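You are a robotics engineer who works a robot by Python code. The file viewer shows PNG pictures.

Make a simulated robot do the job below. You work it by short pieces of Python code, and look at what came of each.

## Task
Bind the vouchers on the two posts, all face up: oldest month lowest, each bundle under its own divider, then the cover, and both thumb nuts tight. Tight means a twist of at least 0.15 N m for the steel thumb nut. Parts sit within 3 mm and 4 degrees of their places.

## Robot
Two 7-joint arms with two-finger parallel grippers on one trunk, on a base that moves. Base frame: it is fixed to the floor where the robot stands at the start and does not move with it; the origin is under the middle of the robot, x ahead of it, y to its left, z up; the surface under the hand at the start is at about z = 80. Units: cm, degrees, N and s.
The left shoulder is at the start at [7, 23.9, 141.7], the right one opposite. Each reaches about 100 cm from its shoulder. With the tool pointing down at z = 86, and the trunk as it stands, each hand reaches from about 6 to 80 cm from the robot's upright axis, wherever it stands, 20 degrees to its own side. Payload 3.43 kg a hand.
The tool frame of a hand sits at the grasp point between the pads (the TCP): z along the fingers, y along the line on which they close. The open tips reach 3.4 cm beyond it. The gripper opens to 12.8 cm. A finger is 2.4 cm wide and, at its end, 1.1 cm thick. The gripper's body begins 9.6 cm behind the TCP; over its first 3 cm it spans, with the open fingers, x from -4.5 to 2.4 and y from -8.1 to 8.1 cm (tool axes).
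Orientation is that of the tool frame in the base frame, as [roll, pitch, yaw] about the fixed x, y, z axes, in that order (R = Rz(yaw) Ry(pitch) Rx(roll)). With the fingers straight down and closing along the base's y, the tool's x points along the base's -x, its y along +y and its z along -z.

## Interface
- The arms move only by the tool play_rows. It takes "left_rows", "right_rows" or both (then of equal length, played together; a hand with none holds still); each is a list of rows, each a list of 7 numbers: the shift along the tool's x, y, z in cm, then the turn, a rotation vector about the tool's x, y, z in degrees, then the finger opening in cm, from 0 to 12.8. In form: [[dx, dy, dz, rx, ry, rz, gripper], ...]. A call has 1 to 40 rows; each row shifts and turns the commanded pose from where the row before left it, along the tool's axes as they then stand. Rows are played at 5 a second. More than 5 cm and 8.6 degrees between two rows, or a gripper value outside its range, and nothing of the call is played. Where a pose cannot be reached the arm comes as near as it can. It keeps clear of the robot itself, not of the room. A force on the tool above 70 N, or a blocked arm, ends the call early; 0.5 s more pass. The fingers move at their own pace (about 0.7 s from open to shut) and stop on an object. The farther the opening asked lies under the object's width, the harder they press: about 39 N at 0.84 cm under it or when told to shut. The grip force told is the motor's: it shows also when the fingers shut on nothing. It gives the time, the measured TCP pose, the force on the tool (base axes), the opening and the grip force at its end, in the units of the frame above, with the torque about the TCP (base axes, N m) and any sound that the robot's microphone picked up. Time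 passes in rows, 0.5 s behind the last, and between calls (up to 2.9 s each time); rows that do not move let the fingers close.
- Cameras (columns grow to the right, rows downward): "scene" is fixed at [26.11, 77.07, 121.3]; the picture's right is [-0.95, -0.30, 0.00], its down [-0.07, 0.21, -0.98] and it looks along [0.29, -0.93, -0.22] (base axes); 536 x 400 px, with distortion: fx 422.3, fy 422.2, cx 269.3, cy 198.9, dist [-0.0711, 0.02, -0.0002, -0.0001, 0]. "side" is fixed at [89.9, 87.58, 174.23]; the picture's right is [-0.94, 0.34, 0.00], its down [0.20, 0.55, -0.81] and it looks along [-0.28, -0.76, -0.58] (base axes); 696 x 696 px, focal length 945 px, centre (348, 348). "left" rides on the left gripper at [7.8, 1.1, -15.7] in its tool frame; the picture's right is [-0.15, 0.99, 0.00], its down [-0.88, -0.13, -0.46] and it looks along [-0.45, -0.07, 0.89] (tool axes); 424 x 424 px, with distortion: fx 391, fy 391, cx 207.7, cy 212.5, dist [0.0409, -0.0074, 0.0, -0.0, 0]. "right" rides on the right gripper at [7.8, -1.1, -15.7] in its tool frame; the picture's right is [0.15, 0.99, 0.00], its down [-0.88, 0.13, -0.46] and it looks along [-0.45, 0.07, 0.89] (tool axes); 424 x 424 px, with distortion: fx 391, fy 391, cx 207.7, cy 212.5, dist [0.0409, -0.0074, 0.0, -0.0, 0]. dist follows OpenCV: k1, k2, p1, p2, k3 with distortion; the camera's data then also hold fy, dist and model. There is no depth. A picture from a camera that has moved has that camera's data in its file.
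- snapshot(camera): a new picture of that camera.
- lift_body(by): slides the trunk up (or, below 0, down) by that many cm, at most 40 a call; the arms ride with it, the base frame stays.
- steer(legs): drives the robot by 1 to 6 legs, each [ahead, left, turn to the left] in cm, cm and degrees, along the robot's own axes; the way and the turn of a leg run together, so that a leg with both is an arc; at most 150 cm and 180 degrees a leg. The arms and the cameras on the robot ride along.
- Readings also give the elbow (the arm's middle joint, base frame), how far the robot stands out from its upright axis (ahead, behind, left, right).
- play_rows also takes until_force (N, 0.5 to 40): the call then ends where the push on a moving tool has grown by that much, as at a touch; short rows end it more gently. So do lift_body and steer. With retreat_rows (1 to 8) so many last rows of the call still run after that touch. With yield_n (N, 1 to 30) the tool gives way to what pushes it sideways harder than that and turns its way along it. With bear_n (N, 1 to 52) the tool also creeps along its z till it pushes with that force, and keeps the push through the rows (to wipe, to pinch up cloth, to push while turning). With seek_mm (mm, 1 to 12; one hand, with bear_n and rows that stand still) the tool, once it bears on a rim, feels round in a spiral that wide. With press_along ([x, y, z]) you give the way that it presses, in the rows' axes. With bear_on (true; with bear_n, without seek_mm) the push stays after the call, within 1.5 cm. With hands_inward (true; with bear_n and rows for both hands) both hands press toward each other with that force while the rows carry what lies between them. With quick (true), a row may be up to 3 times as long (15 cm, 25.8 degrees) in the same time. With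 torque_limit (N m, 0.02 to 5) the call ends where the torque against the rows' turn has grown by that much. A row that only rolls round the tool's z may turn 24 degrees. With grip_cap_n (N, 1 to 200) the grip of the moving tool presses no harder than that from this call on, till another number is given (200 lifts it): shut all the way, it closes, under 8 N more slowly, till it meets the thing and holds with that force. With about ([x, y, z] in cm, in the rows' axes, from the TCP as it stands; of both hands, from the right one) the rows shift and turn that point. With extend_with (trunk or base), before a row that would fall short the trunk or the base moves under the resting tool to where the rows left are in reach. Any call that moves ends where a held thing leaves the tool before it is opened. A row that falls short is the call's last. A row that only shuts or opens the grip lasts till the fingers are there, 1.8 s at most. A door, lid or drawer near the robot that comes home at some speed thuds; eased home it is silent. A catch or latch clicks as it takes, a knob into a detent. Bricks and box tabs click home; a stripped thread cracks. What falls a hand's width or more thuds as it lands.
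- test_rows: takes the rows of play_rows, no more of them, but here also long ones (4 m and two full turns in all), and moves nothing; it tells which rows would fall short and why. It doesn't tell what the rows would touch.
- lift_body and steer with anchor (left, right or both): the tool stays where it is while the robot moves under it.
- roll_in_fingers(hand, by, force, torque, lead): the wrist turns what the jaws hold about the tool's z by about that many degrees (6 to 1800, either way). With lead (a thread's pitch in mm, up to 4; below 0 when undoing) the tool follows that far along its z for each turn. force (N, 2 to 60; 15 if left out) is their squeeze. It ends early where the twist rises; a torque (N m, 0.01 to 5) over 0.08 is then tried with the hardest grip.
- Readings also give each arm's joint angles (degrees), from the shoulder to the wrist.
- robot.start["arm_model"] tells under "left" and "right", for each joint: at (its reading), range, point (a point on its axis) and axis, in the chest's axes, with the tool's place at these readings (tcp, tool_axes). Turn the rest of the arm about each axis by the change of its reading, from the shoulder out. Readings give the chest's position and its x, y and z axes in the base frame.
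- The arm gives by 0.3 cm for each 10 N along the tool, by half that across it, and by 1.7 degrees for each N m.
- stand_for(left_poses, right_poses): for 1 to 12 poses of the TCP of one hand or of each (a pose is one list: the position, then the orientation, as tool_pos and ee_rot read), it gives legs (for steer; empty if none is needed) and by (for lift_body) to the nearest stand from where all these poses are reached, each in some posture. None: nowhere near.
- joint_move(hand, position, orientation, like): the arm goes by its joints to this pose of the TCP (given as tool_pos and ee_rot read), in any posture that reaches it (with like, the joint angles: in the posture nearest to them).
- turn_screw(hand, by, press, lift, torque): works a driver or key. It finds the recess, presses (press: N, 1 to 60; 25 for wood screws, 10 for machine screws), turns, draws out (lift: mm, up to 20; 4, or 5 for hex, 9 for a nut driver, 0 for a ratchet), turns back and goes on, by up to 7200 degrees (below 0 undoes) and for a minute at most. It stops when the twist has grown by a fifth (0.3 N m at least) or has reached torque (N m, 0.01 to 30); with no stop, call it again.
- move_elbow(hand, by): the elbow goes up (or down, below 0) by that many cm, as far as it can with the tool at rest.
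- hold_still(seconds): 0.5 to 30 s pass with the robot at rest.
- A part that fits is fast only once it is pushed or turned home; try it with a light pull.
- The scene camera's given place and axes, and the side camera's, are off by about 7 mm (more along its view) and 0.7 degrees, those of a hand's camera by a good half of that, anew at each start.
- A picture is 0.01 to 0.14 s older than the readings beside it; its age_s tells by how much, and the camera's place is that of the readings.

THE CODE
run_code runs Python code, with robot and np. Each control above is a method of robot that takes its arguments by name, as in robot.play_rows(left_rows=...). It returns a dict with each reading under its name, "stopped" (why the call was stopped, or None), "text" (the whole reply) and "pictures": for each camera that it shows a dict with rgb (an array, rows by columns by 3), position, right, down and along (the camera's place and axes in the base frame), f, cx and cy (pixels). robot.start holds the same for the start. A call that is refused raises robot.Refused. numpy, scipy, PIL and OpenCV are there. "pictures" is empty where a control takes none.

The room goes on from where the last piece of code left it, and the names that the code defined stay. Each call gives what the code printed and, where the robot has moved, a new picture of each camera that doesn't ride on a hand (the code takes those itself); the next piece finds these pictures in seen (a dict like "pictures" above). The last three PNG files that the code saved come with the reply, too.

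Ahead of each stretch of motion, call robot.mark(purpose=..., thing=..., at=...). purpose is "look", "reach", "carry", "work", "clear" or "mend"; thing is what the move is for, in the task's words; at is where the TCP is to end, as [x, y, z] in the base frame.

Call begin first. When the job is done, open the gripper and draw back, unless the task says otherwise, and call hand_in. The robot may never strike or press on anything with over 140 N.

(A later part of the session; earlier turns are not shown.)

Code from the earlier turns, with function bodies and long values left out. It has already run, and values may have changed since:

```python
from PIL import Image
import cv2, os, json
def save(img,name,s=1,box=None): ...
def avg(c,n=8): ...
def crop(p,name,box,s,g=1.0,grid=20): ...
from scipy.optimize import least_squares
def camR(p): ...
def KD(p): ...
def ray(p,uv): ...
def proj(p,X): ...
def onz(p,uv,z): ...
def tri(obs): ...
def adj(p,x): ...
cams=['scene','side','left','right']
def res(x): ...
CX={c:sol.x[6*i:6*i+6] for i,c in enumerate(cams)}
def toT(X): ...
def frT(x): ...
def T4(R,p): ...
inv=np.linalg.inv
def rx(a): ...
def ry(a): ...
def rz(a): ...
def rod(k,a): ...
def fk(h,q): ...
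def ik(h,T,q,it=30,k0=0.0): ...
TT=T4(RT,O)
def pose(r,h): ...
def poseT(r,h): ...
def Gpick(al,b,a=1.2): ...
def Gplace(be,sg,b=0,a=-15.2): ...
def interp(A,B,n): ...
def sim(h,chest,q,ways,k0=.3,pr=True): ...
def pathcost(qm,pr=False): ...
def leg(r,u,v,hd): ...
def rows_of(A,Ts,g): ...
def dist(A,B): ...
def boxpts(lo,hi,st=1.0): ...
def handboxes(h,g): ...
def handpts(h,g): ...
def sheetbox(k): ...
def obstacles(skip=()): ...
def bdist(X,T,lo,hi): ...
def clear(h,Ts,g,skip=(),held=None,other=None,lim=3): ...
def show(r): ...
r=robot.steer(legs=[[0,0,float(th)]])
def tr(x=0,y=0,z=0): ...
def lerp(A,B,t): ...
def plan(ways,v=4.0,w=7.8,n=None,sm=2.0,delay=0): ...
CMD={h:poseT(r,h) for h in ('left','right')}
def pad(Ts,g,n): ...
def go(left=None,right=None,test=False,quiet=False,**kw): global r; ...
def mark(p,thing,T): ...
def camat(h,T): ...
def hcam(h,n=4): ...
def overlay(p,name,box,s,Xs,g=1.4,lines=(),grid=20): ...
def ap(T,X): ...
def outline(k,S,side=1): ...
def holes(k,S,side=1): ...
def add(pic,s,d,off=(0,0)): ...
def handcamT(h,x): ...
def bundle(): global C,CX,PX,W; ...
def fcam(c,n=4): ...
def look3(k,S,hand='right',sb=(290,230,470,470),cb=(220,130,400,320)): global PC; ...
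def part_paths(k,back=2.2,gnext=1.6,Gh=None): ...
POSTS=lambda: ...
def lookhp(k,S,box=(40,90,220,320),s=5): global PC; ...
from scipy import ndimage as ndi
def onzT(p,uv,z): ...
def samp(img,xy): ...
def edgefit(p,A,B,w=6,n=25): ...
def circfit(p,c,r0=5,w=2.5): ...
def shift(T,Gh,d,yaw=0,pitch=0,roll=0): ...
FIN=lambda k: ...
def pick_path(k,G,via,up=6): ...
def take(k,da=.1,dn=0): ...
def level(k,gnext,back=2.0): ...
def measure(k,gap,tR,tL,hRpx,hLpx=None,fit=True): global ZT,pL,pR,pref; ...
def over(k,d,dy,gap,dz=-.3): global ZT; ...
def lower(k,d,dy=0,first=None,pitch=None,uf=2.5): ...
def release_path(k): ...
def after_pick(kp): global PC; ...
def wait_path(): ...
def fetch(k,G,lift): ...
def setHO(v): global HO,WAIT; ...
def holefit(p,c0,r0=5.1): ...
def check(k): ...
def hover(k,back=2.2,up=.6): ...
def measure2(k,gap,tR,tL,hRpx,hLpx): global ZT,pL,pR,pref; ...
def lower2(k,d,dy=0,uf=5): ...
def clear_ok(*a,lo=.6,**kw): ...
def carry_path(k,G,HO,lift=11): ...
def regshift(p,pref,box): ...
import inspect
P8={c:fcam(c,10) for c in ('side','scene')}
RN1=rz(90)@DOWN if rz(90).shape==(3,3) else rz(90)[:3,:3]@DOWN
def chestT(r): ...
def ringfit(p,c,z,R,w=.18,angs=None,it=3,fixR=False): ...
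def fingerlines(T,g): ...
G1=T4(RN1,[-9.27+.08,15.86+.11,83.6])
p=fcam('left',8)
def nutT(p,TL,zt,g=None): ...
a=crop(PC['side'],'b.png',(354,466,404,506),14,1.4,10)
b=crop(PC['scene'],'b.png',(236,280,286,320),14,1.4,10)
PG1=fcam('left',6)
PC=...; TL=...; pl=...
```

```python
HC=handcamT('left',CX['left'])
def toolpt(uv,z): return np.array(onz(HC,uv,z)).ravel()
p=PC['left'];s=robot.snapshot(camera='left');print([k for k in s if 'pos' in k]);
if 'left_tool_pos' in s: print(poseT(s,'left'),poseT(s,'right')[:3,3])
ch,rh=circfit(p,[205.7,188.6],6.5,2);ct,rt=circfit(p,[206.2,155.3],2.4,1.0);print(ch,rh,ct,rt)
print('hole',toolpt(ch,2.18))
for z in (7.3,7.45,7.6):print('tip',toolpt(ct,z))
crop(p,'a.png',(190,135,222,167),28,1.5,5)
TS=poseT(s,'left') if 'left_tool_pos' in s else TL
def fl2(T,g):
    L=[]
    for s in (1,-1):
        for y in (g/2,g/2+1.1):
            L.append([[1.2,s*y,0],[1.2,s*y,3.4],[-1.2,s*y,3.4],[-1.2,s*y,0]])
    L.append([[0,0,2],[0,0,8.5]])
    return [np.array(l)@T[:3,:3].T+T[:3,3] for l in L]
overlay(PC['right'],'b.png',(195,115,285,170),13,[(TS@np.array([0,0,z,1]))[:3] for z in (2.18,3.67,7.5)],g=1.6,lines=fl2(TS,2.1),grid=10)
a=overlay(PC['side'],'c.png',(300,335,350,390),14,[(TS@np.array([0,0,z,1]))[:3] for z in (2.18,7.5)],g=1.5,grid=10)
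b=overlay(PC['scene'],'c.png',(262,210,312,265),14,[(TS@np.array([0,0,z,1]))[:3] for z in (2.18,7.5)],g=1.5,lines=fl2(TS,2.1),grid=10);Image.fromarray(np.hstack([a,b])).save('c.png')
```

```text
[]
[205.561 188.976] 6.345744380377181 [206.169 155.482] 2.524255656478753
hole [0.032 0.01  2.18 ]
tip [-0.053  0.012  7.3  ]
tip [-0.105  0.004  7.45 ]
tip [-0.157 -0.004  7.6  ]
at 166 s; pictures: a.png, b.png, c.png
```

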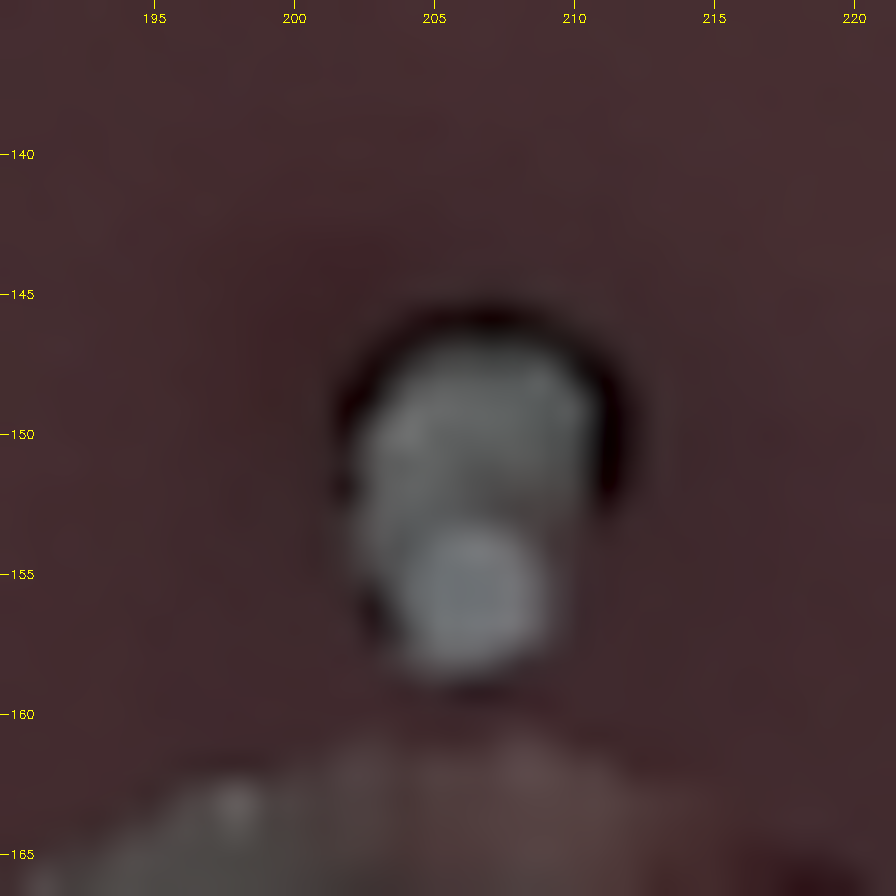

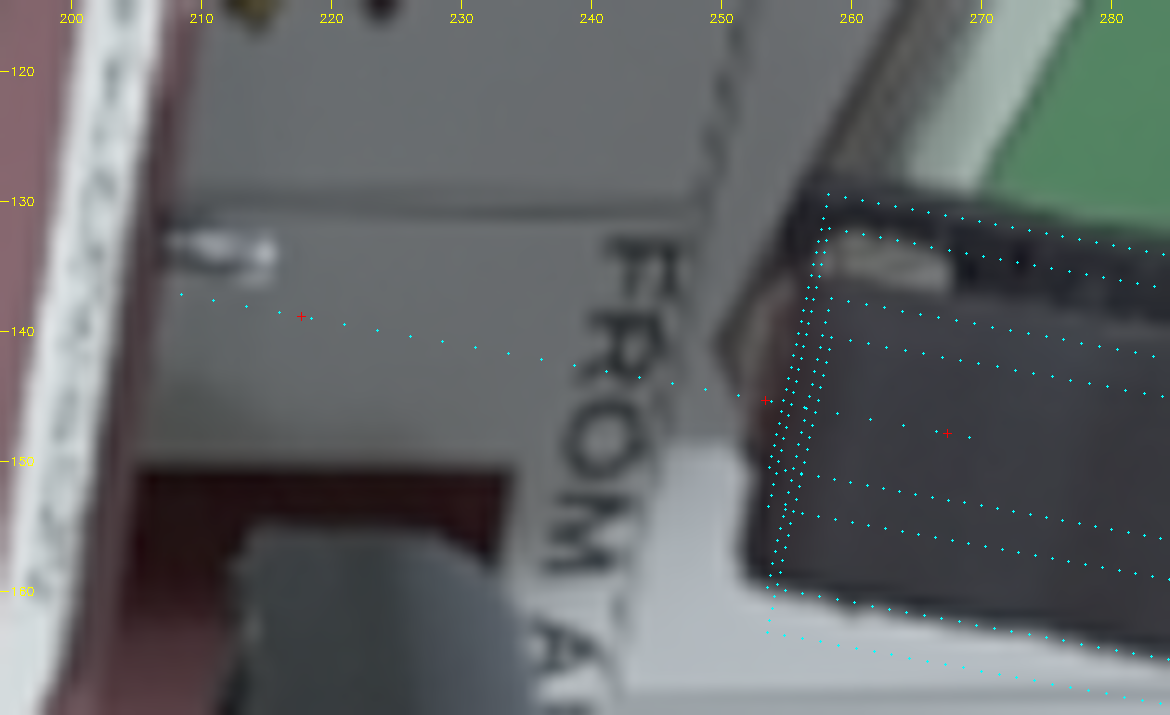

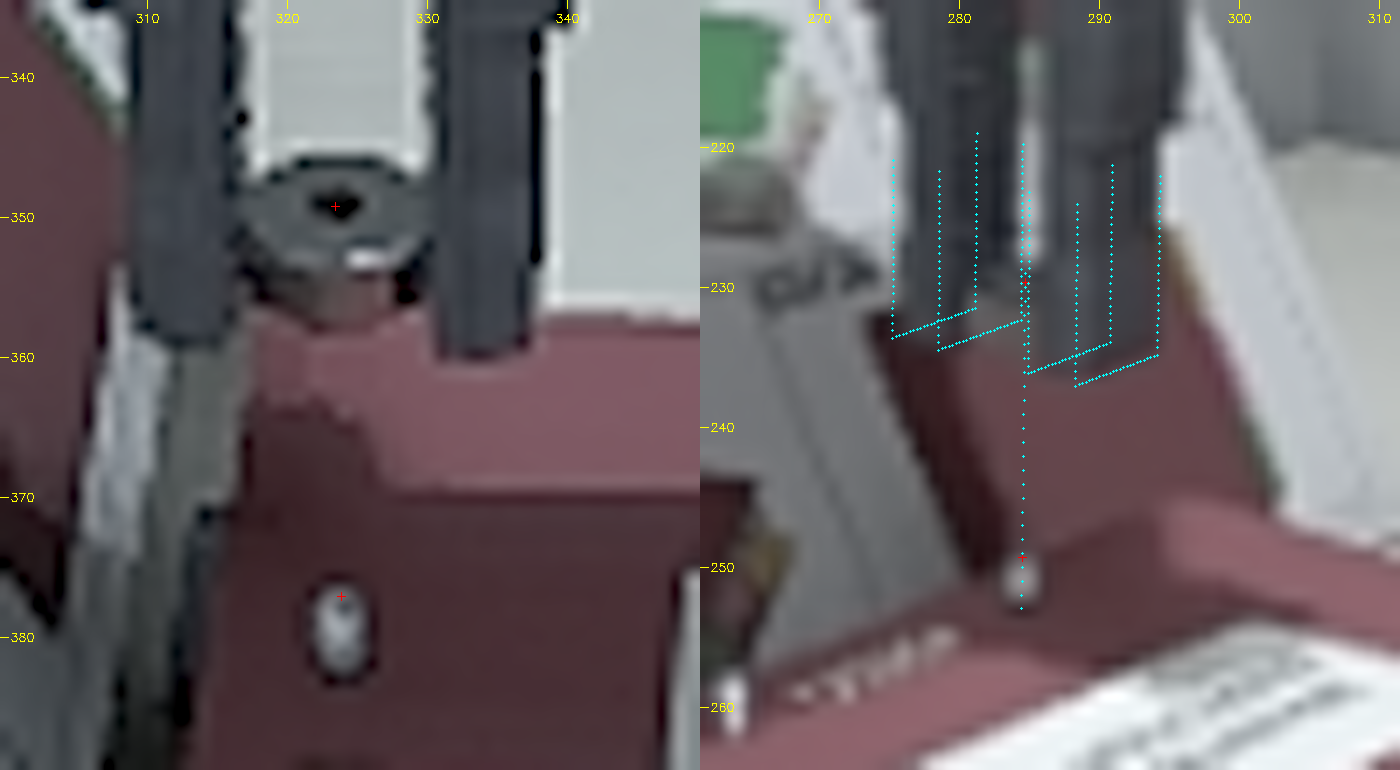

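```python
PH1=PC
D1=tr(0,.14,-3.45)@CMD['left']
mark('carry','thumb nut',tr(0,0,-.6)@D1)
pl=plan([CMD['left'],tr(0,.14,-2)@CMD['left'],D1],v=[1.1,.7],sm=1)
go(left=(pl,0.0))
PC={c:fcam(c,8) for c in cams};TL=poseT(r,'left')
def campose(p,h='left'):
    """tool pose (table frame) that a hand picture was stamped with"""
    M=T4(np.array([p['right'],p['down'],p['along']]).T,p['position']);Mc=T4(np.array([HC['right'],HC['down'],HC['along']]).T,HC['position'])
    return inv(TT)@M@inv(Mc)
print(campose(PH1['left']),campose(PC['left']))
a=crop(PH1['left'],'a.png',(160,140,260,320),5,1.5);b=crop(PC['left'],'a.png',(160,140,260,320),5,1.5);Image.fromarray(np.hstack([a,b])).save('a.png')
a=crop(PH1['right'],'b.png',(195,115,285,165),11,1.6,10);b=crop(PC['right'],'b.png',(195,115,285,165),11,1.6,10);Image.fromarray(np.vstack([a,b])).save('b.png')
a=crop(PC['side'],'c.png',(300,345,350,400),14,1.5,10);b=crop(PC['scene'],'c.png',(262,215,312,270),14,1.5,10);Image.fromarray(np.hstack([a,b])).save('c.png')
```

```text
stopped None t 166.9
left T [ 0.319 -3.632 89.04 ] F [0.072 0.579 0.2  ] M [-0.024 -0.044  0.04 ] gap 2.09 gf 39.1 q [  70.    5. -107.   78. -107.   69.   -0.] elb [ -4.  27. 126.]
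right T [-24.313   0.218  85.97 ] F [-0.62  -0.822 -0.6  ] M [ 0.034 -0.028 -0.01 ] gap 1.21 gf 0.0 q [-39.  -0. -22.  99.  22.  26.  57.] elb [-75.  -8. 107.]
{"left joints allow a turn about the tool's z of": [170.0, -210.0]}
left meas-cmd [ 0.189 -0.072 -0.11 ] [ 0.2 -0.   0. ]
[[ 0.005 -1.     0.003  0.227]
 [-1.    -0.005 -0.001 -3.603]
 [ 0.001 -0.003 -1.    92.67 ]
 [ 0.     0.     0.     1.   ]] [[ 0.004 -1.     0.     0.207]
 [-1.    -0.004 -0.    -3.582]
 [ 0.    -0.    -1.    89.106]
 [ 0.     0.     0.     1.   ]]
at 167 s; pictures: scene, side, a.png, b.png, c.png
```

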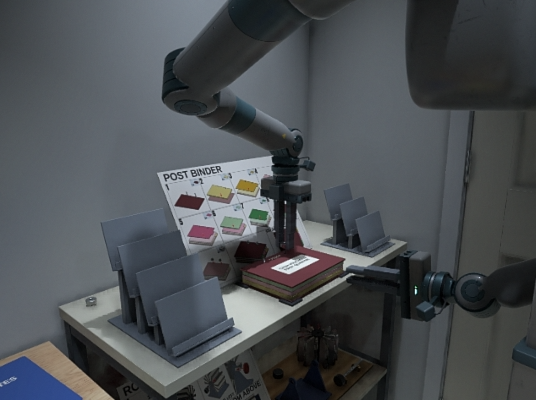

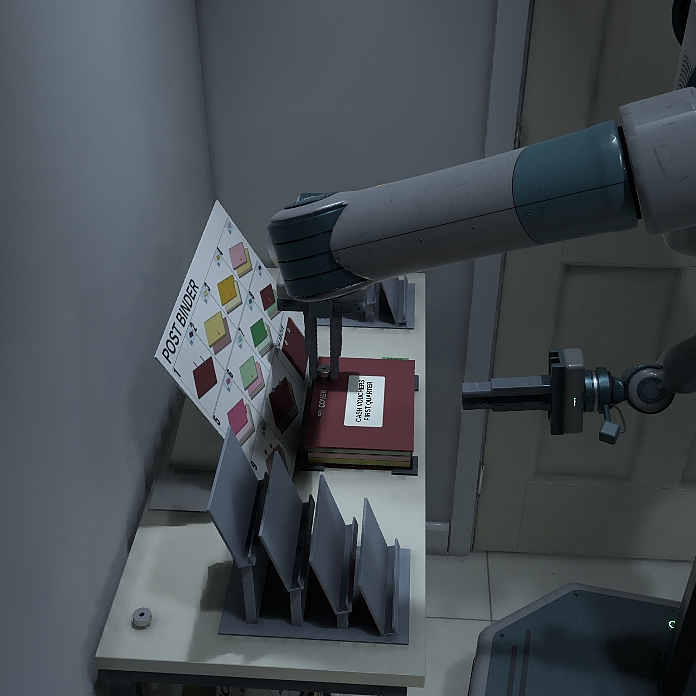

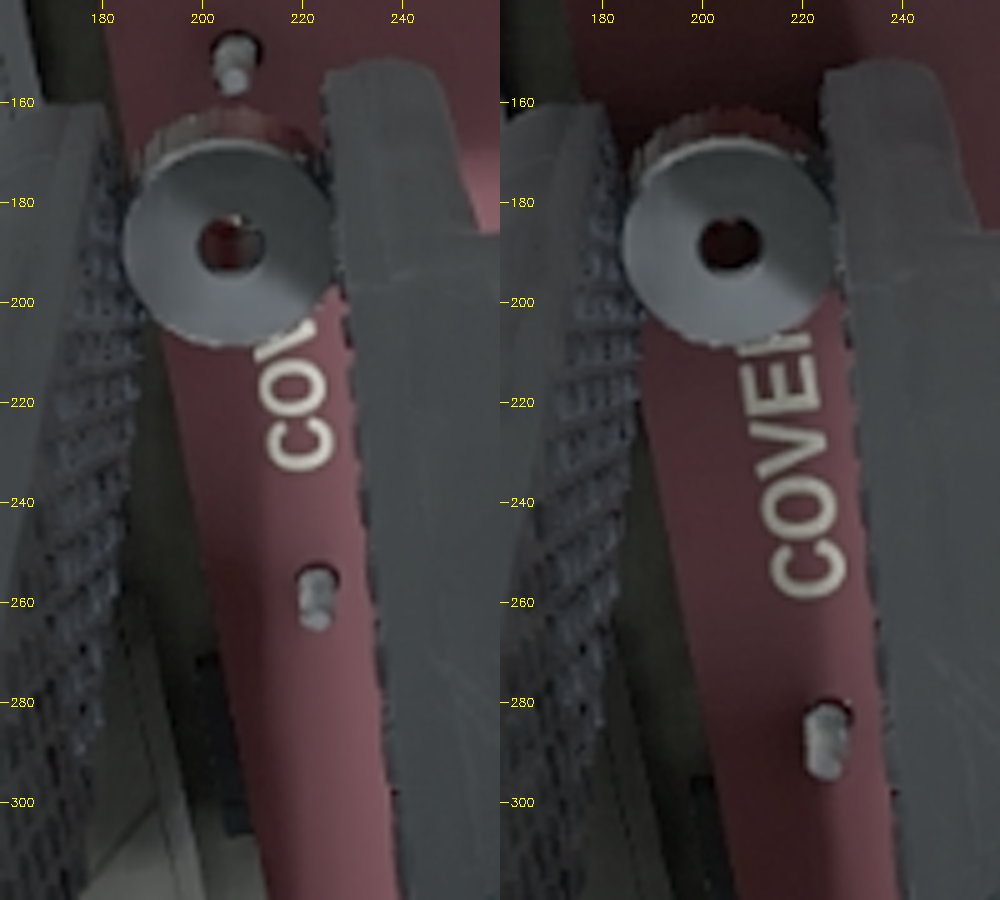

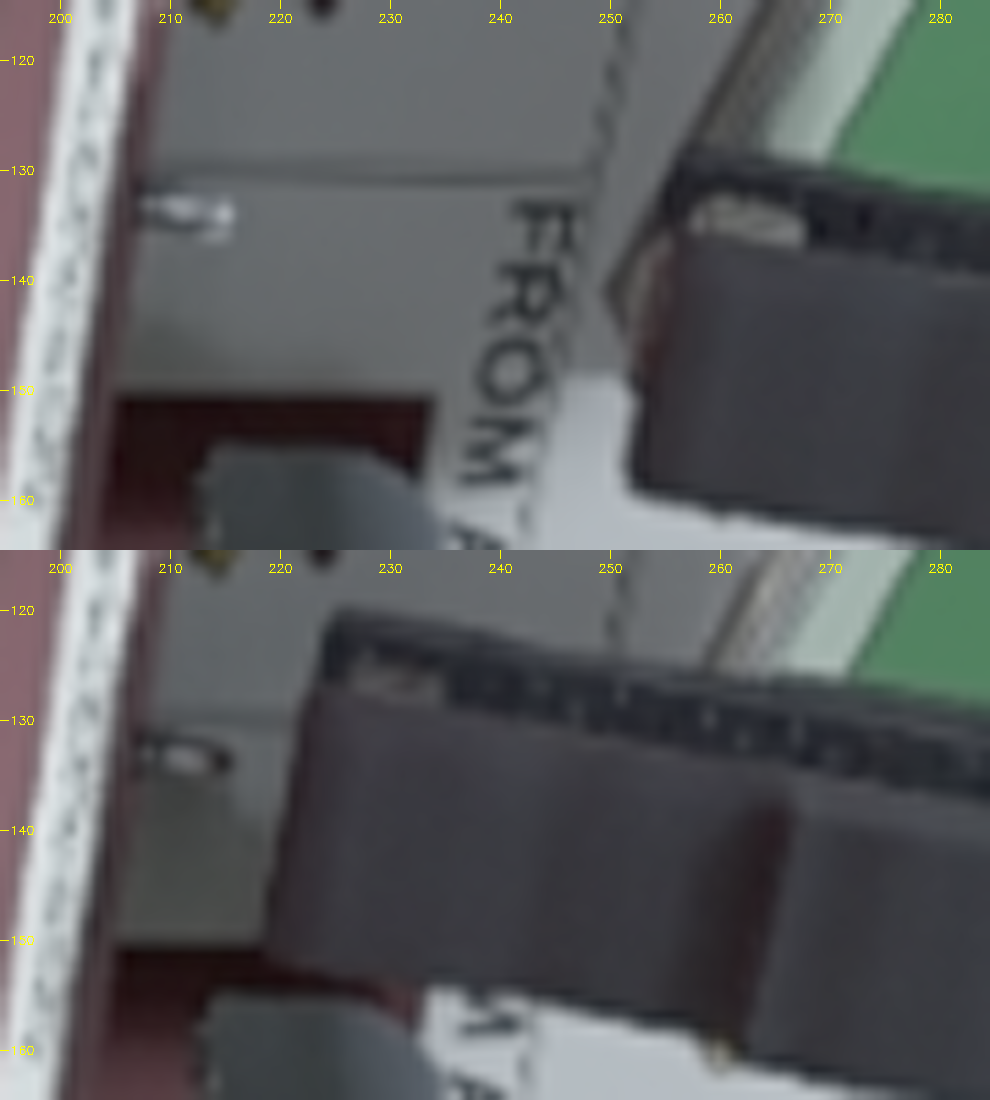

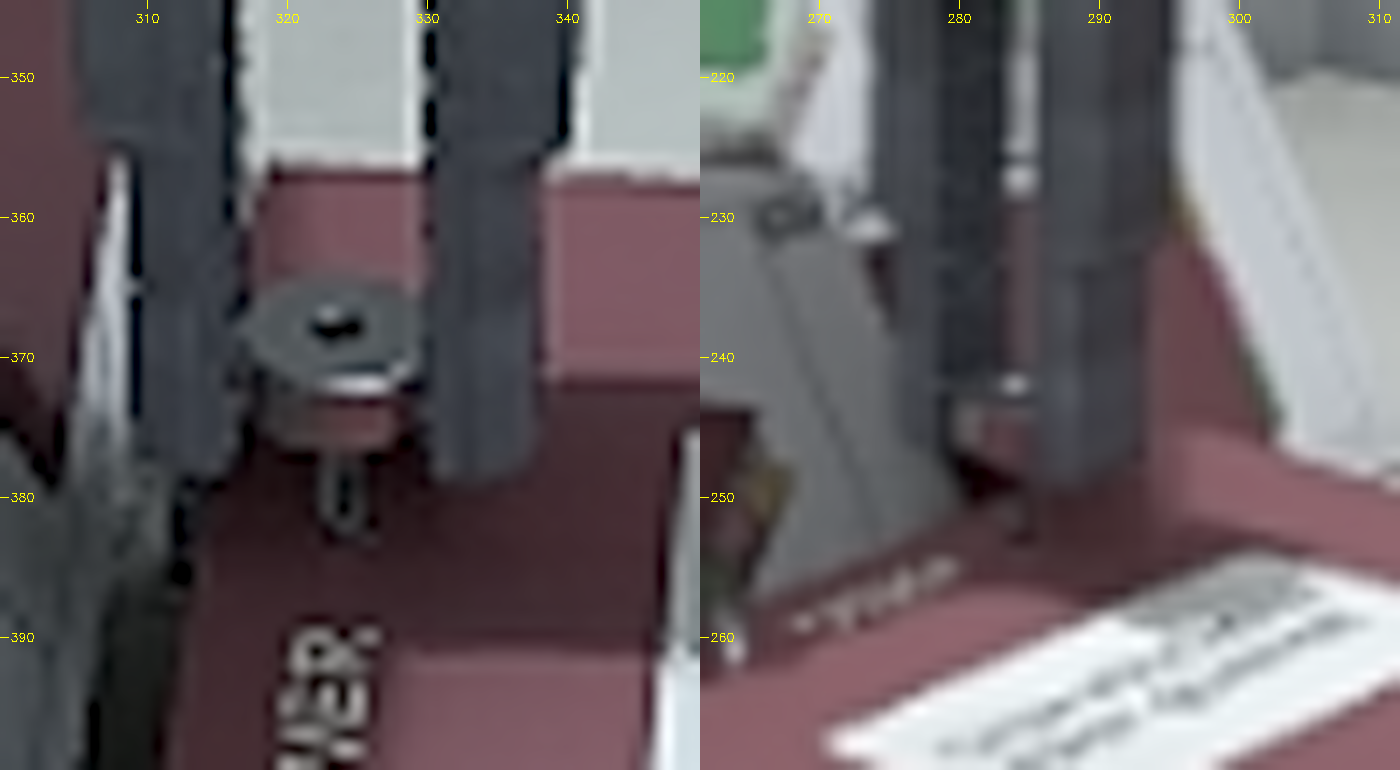

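```python
def shiftfit(pa,pb,box,d0):
    x0,y0,x1,y1=box;g=np.stack(np.meshgrid(np.arange(x0,x1),np.arange(y0,y1)),-1).astype(float);A=samp(pa['f32'],g)
    def res(x):return ((samp(pb['f32'],g+x[:2])*x[2]+x[3]-A)).ravel()
    return least_squares(res,[*d0,1,0],loss='soft_l1',f_scale=3).x
# plane alignment of the cover between the two left pictures (lettering, hole), gives the hand's true step
def planestep(pa,pb,za,d0,xr=(-6.4,-3.9),yr=(-.7,.7)):
    X=np.stack(np.meshgrid(np.arange(*xr,.04),np.arange(*yr,.04)),-1).reshape(-1,2);X=np.c_[X,np.full(len(X),za)]
    A=samp(pa['f32'],proj(HC,X))[:,1]
    def res(x):return samp(pb['f32'],proj(HC,X-np.r_[x[:2],d0[2]]))[:,1]*x[2]+x[3]-A
    f=least_squares(res,[*d0[:2],1,0],loss='soft_l1',f_scale=5,diff_step=None,x_scale=[.05,.05,.1,5]);return f.x,f.cost
for dz in (3.4,3.45,3.5,3.55):print(dz,planestep(PH1['left'],PC['left'],8.5,[-.14,0,dz]))
print(shiftfit(PH1['right'],PC['right'],(258,130,272,141),[-32.5,-7.5]))
X0=np.array([-.5,-2.7,90.]);J=np.array([(proj(PC['right'],frT(X0+d))-proj(PC['right'],frT(X0))).ravel() for d in ([1,0,0],[0,1,0],[0,0,-3.45])]);print(J)
im=PC['right']['f32'][112:160,200:245];im=np.clip((im-15)*4,0,255).astype(np.uint8);Image.fromarray(cv2.resize(im,None,fx=20,fy=20,interpolation=cv2.INTER_CUBIC)).save('a.png')
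```

```text
3.4 (array([-0.169, -0.028,  1.373,  1.009]), np.float64(68111.25189456886))
3.45 (array([-0.2  , -0.031,  1.375,  0.974]), np.float64(67724.32957090905))
3.5 (array([-0.231, -0.033,  1.378,  1.062]), np.float64(67617.60873488797))
3.55 (array([-0.262, -0.036,  1.379,  1.098]), np.float64(67822.92023300477))
[-32.421  -7.636   1.44   -8.096]
[[ -0.225  -2.617]
 [  2.164  -9.51 ]
 [-33.039  -5.889]]
at 167 s; pictures: a.png
```

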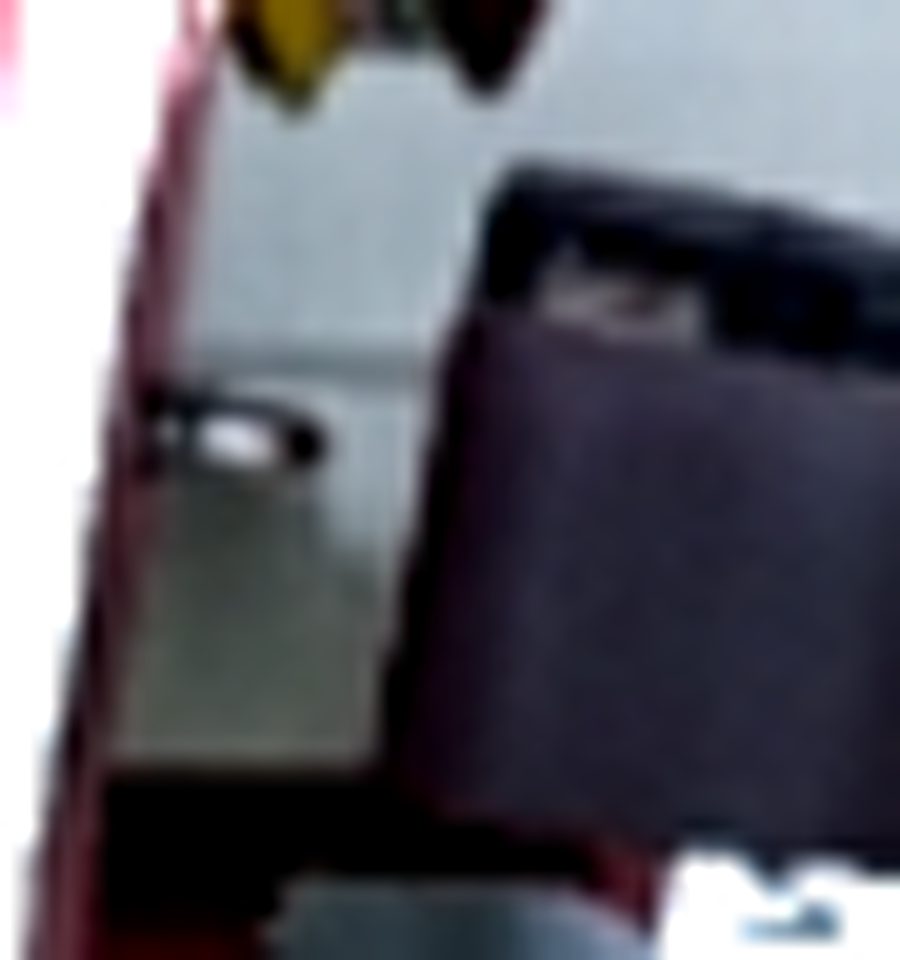

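```python
PD1=PC
D2=tr(-.02,-.02,-1.4)@CMD['left']
mark('carry','thumb nut',tr(0,0,-.9)@CMD['left'])
pl=[lerp(CMD['left'],D2,(i+1)/11) for i in range(11)]
go(left=(pl,0.0),until_force=2.5)
print(r['text'][:600])
PC={c:fcam(c,8) for c in cams};print(campose(PC['left'])[:3,3])
def nutpics(PC,rb=(195,110,265,160)):
    crop(PC['left'],'a.png',(150,130,270,330),5,1.5)
    crop(PC['right'],'b.png',rb,14,1.8,10)
    a=crop(PC['side'],'c.png',(295,355,355,425),11,1.5,10);b=crop(PC['scene'],'c.png',(245,215,305,285),11,1.5,10);Image.fromarray(np.hstack([a,b])).save('c.png')
nutpics(PC)
```

```text
stopped stopped in row 11 (left hand): the force on the tool changed by as much as was asked; the commanded pose now lies on the row's line, as far along as the tool got t 169.6
left T [ 0.231 -3.507 87.96 ] F [-0.244 -0.436 -0.3  ] M [0.014 0.017 0.02 ] gap 2.09 gf 39.5 q [  69.    5. -107.   77. -108.   68.   -1.] elb [ -4.  27. 125.]
right T [-24.305   0.2    85.96 ] F [ 0.447 -0.021 -0.9  ] M [0.01  0.026 0.02 ] gap 1.21 gf 0.0 q [-39.  -0. -22.  99.  22.  26.  57.] elb [-75.  -8. 107.]
{"left joints allow a turn about the tool's z of": [170.0, -210.0], 'stopped in row 11 (left hand)': "the force on the tool changed by as much as was asked; the commanded pose now lies on the row's line, as far along as the tool got"}
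left meas-cmd [0.121 0.073 0.21 ] [ 0.2 -0.   0. ]
time_s: 169.6
left_tool_pos: [53.52, -22.57, 87.96]
left_ee_rot: [-180.0, 0.2, -113.9]
left_ft_force: [-0.4, -0.3, -0.3]
left_torque: [0.02, 0.01, 0.02]
left_finger_gap: 2.09
left_gripper_force: 39.5
left_joint angles: [68.7, 4.7, -107.3, 76.7, -107.9, 67.8, -1.3]
left_elbow: [62.27, 7.13, 125.41]
right_tool_pos: [32.59, -9.24, 85.96]
right_ee_rot: [96.3, -0.1, 66.1]
right_ft_force: [0.4, -0.2, -0.9]
right_torque: [0.02, 0.02, 0.02]
right_finger_gap: 1.21
right_gripper_force: 0.0
right_joint angles: [-39.2, -0.1, -22.5, 98.9, 22.0, 25.5, 56.7]
right_elbow: [-17.54, 3.49, 106.61]
left joints al
[ 0.282 -3.524 87.901]
at 170 s; pictures: scene, side, a.png, b.png, c.png
```

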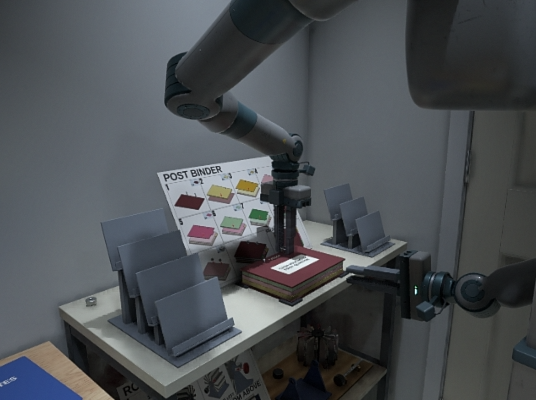

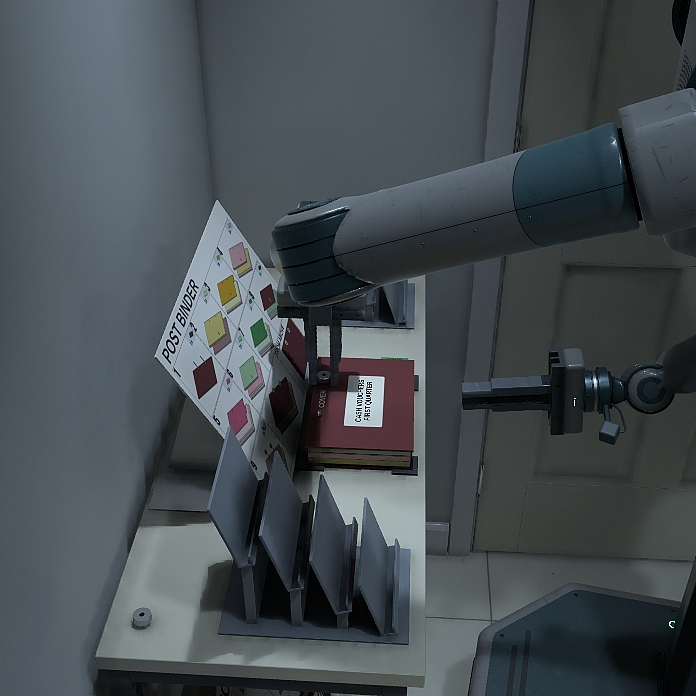

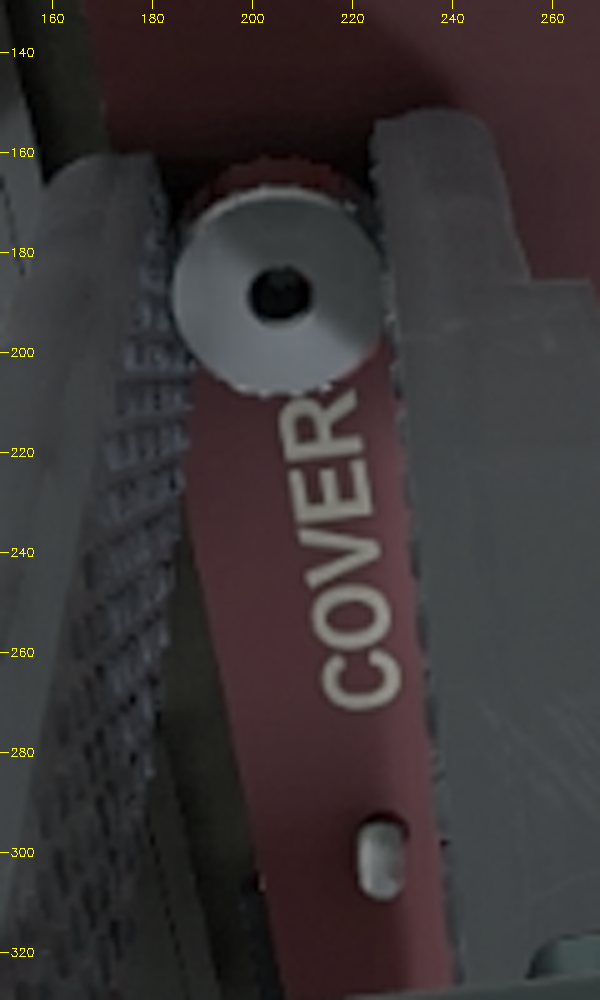

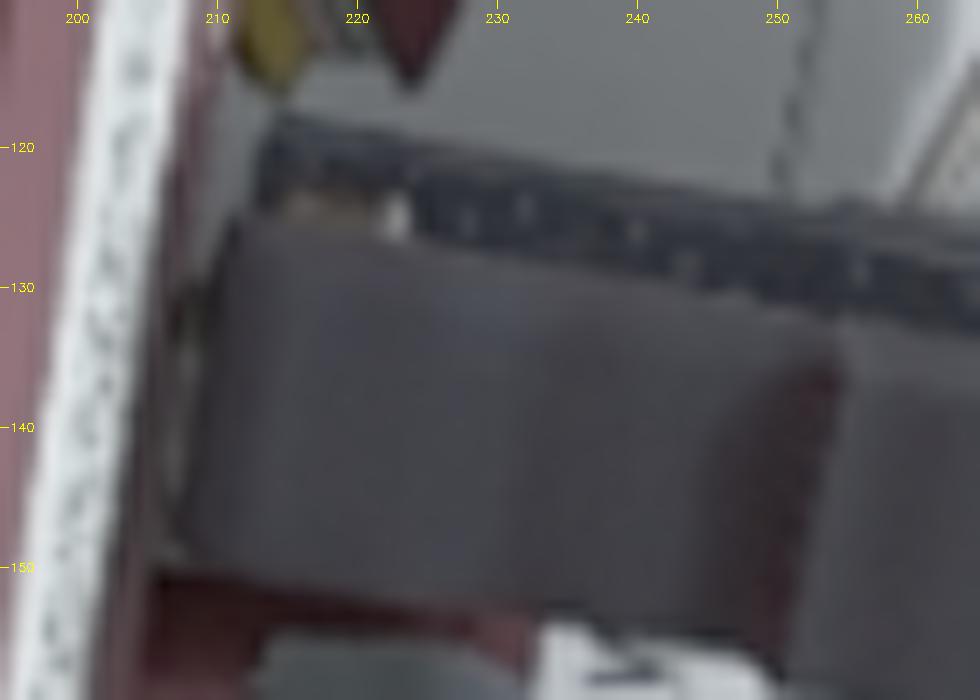

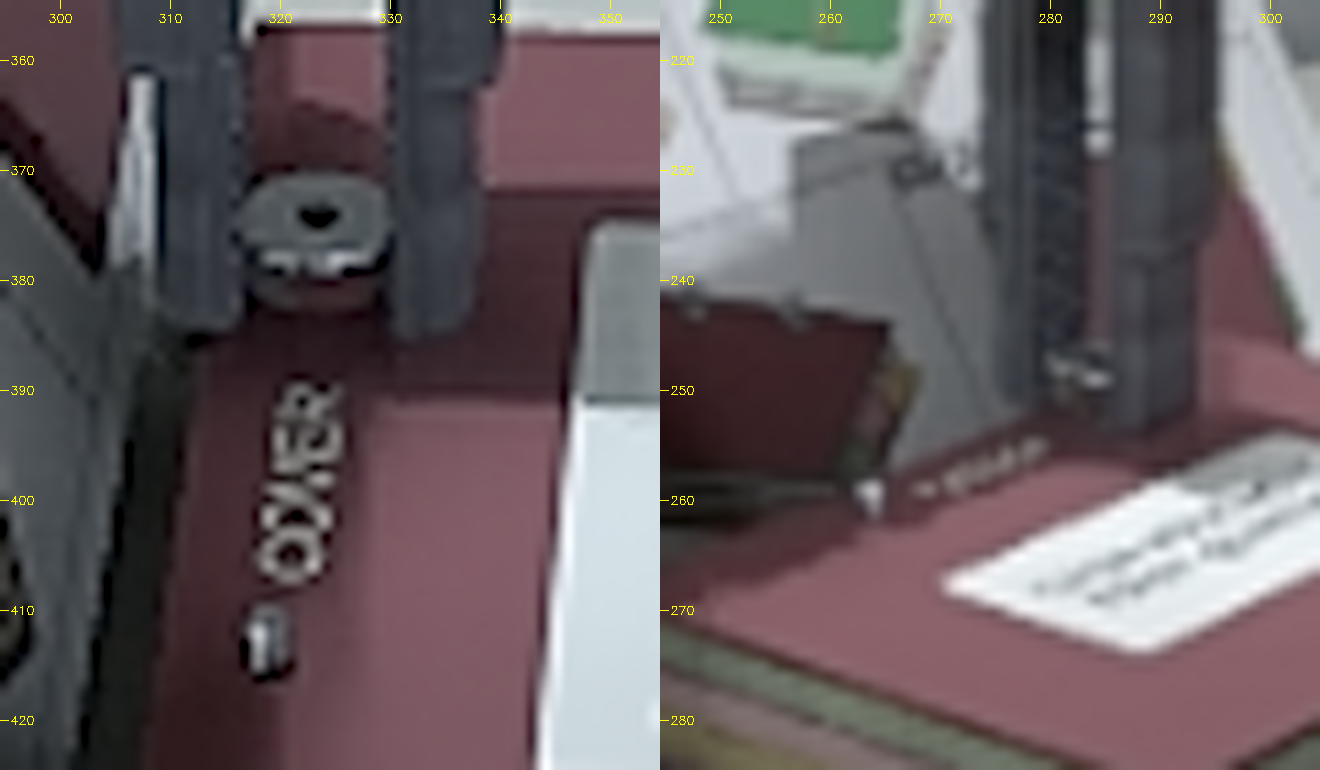

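```python
a=crop(P8['side'],'a.png',(360,472,396,506),14,1.0,10);b=crop(PC['side'],'a.png',(360,472,396,506),14,1.0,10)
c=crop(P8['scene'],'a.png',(243,285,279,319),14,1.0,10);d=crop(PC['scene'],'a.png',(243,285,279,319),14,1.0,10)
Image.fromarray(np.vstack([np.hstack([a,b]),np.hstack([c,d])])).save('a.png')
print(shiftfit(PD1['right'],PC['right'],(221,116,260,150),[-11.5,-2]))
for dz in (1.15,1.2,1.25):print(dz,planestep(PD1['left'],PC['left'],5.08,[0,0,dz],xr=(-6.4,-2.8)))
a=crop(PH1['left'],'b.png',(180,155,232,215),12,1.6,10);b=crop(PC['left'],'b.png',(180,155,232,215),12,2.0,10);Image.fromarray(np.hstack([a,b])).save('b.png')
def circ(c,z,R):a=np.radians(np.arange(0,361,120));return np.c_[c[0]+R*np.cos(a),c[1]+R*np.sin(a),np.full(len(a),z)]
print(proj(PC['side'],frT(np.array([[-9.14,15.97,z] for z in (81.3,80.3,79.82)]))),proj(PC['scene'],frT(np.array([[-9.14,15.97,z] for z in (81.3,80.3,79.82)]))))
```

```text
[-11.186  -2.057   1.062  -0.38 ]
1.15 (array([ 0.096,  0.022,  1.114, -0.525]), np.float64(33512.387058393884))
1.2 (array([ 0.063,  0.019,  1.116, -0.532]), np.float64(33451.40626109233))
1.25 (array([ 0.031,  0.016,  1.118, -0.525]), np.float64(33929.268135657905))
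[[377.394 486.207]
 [377.245 491.373]
 [377.175 493.837]] [[259.857 299.495]
 [259.883 303.754]
 [259.896 305.789]]
at 170 s; pictures: a.png, b.png
```

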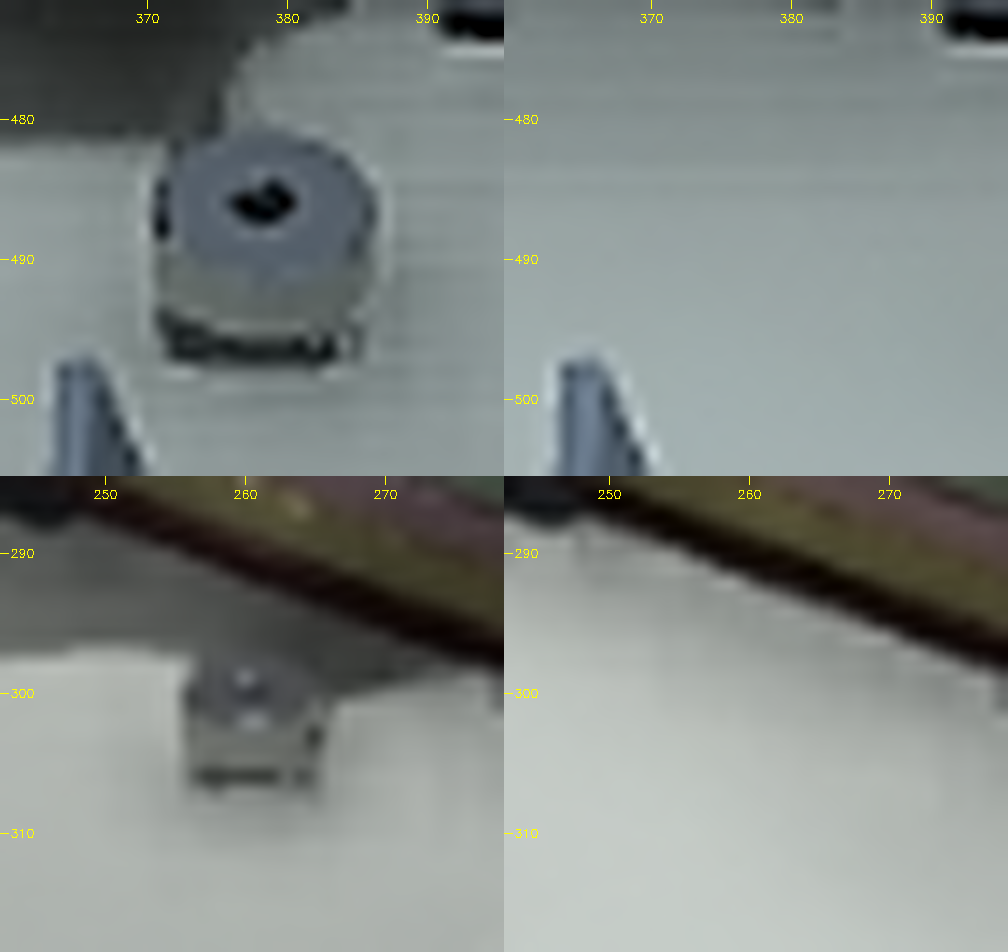

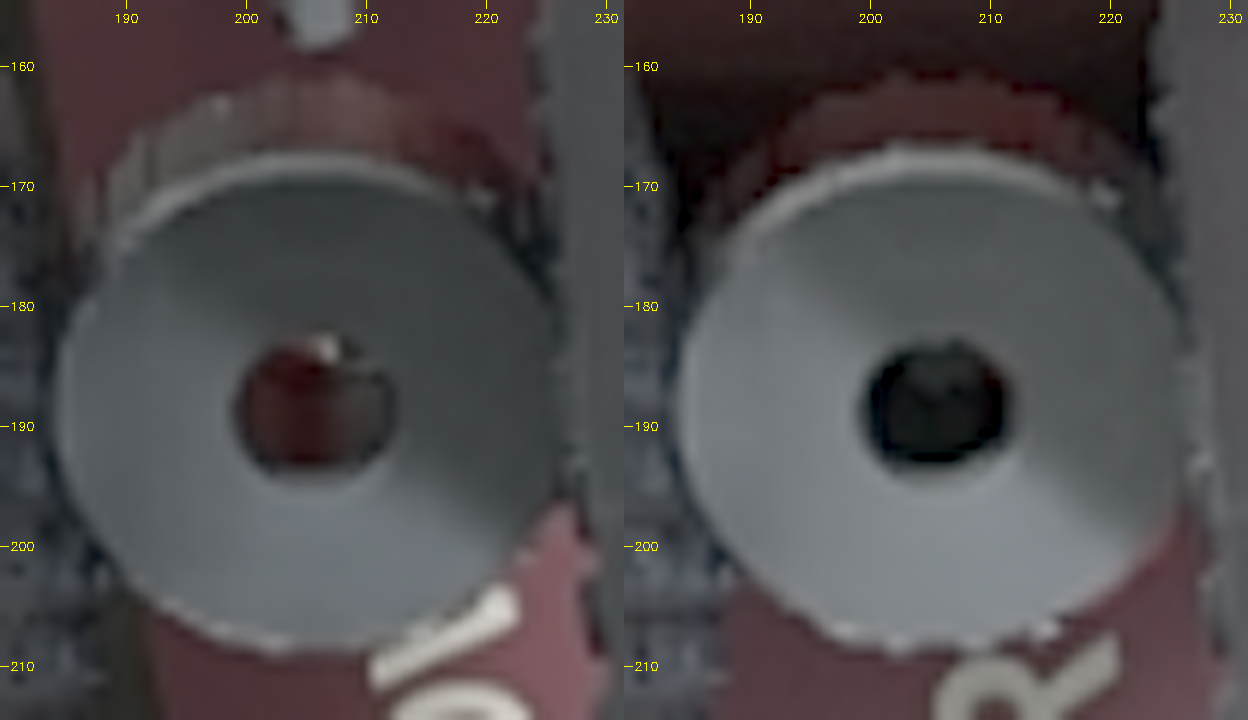

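```python
PS0=PC
mark('work','thumb nut',tr(0,0,-.2)@CMD['left'])
r=robot.roll_in_fingers(hand='left',by=540,force=15,torque=0.25,lead=0.8)
show(r);CMD['left']=poseT(r,'left');print(CMD['left'])
PC={c:fcam(c,8) for c in cams};nutpics(PC)
```

```text
stopped None t 195.5
left T [ 0.092 -3.514 87.88 ] F [-0.396  0.153  0.   ] M [-0.036  0.006  0.   ] gap 3.31 gf 0.2 q [  66.    5. -102.   76. -111.   71.   -2.] elb [ -4.  28. 124.]
right T [-24.336   0.219  85.97 ] F [-0.153 -0.396 -0.1  ] M [-0.007  0.041 -0.02 ] gap 1.21 gf 0.1 q [-39.  -0. -22.  99.  22.  26.  57.] elb [-75.  -8. 107.]
{'left_mean force': [0.54, -0.22, 0.25], 'right_mean force': [-0.28, 0.1, -0.01], 'fingers rolled': 540.0, 'strokes': 5}
[[ 0.009 -1.    -0.002  0.092]
 [-1.    -0.009  0.005 -3.514]
 [-0.005  0.002 -1.    87.88 ]
 [ 0.     0.     0.     1.   ]]
at 196 s; pictures: scene, side, a.png, b.png, c.png
```

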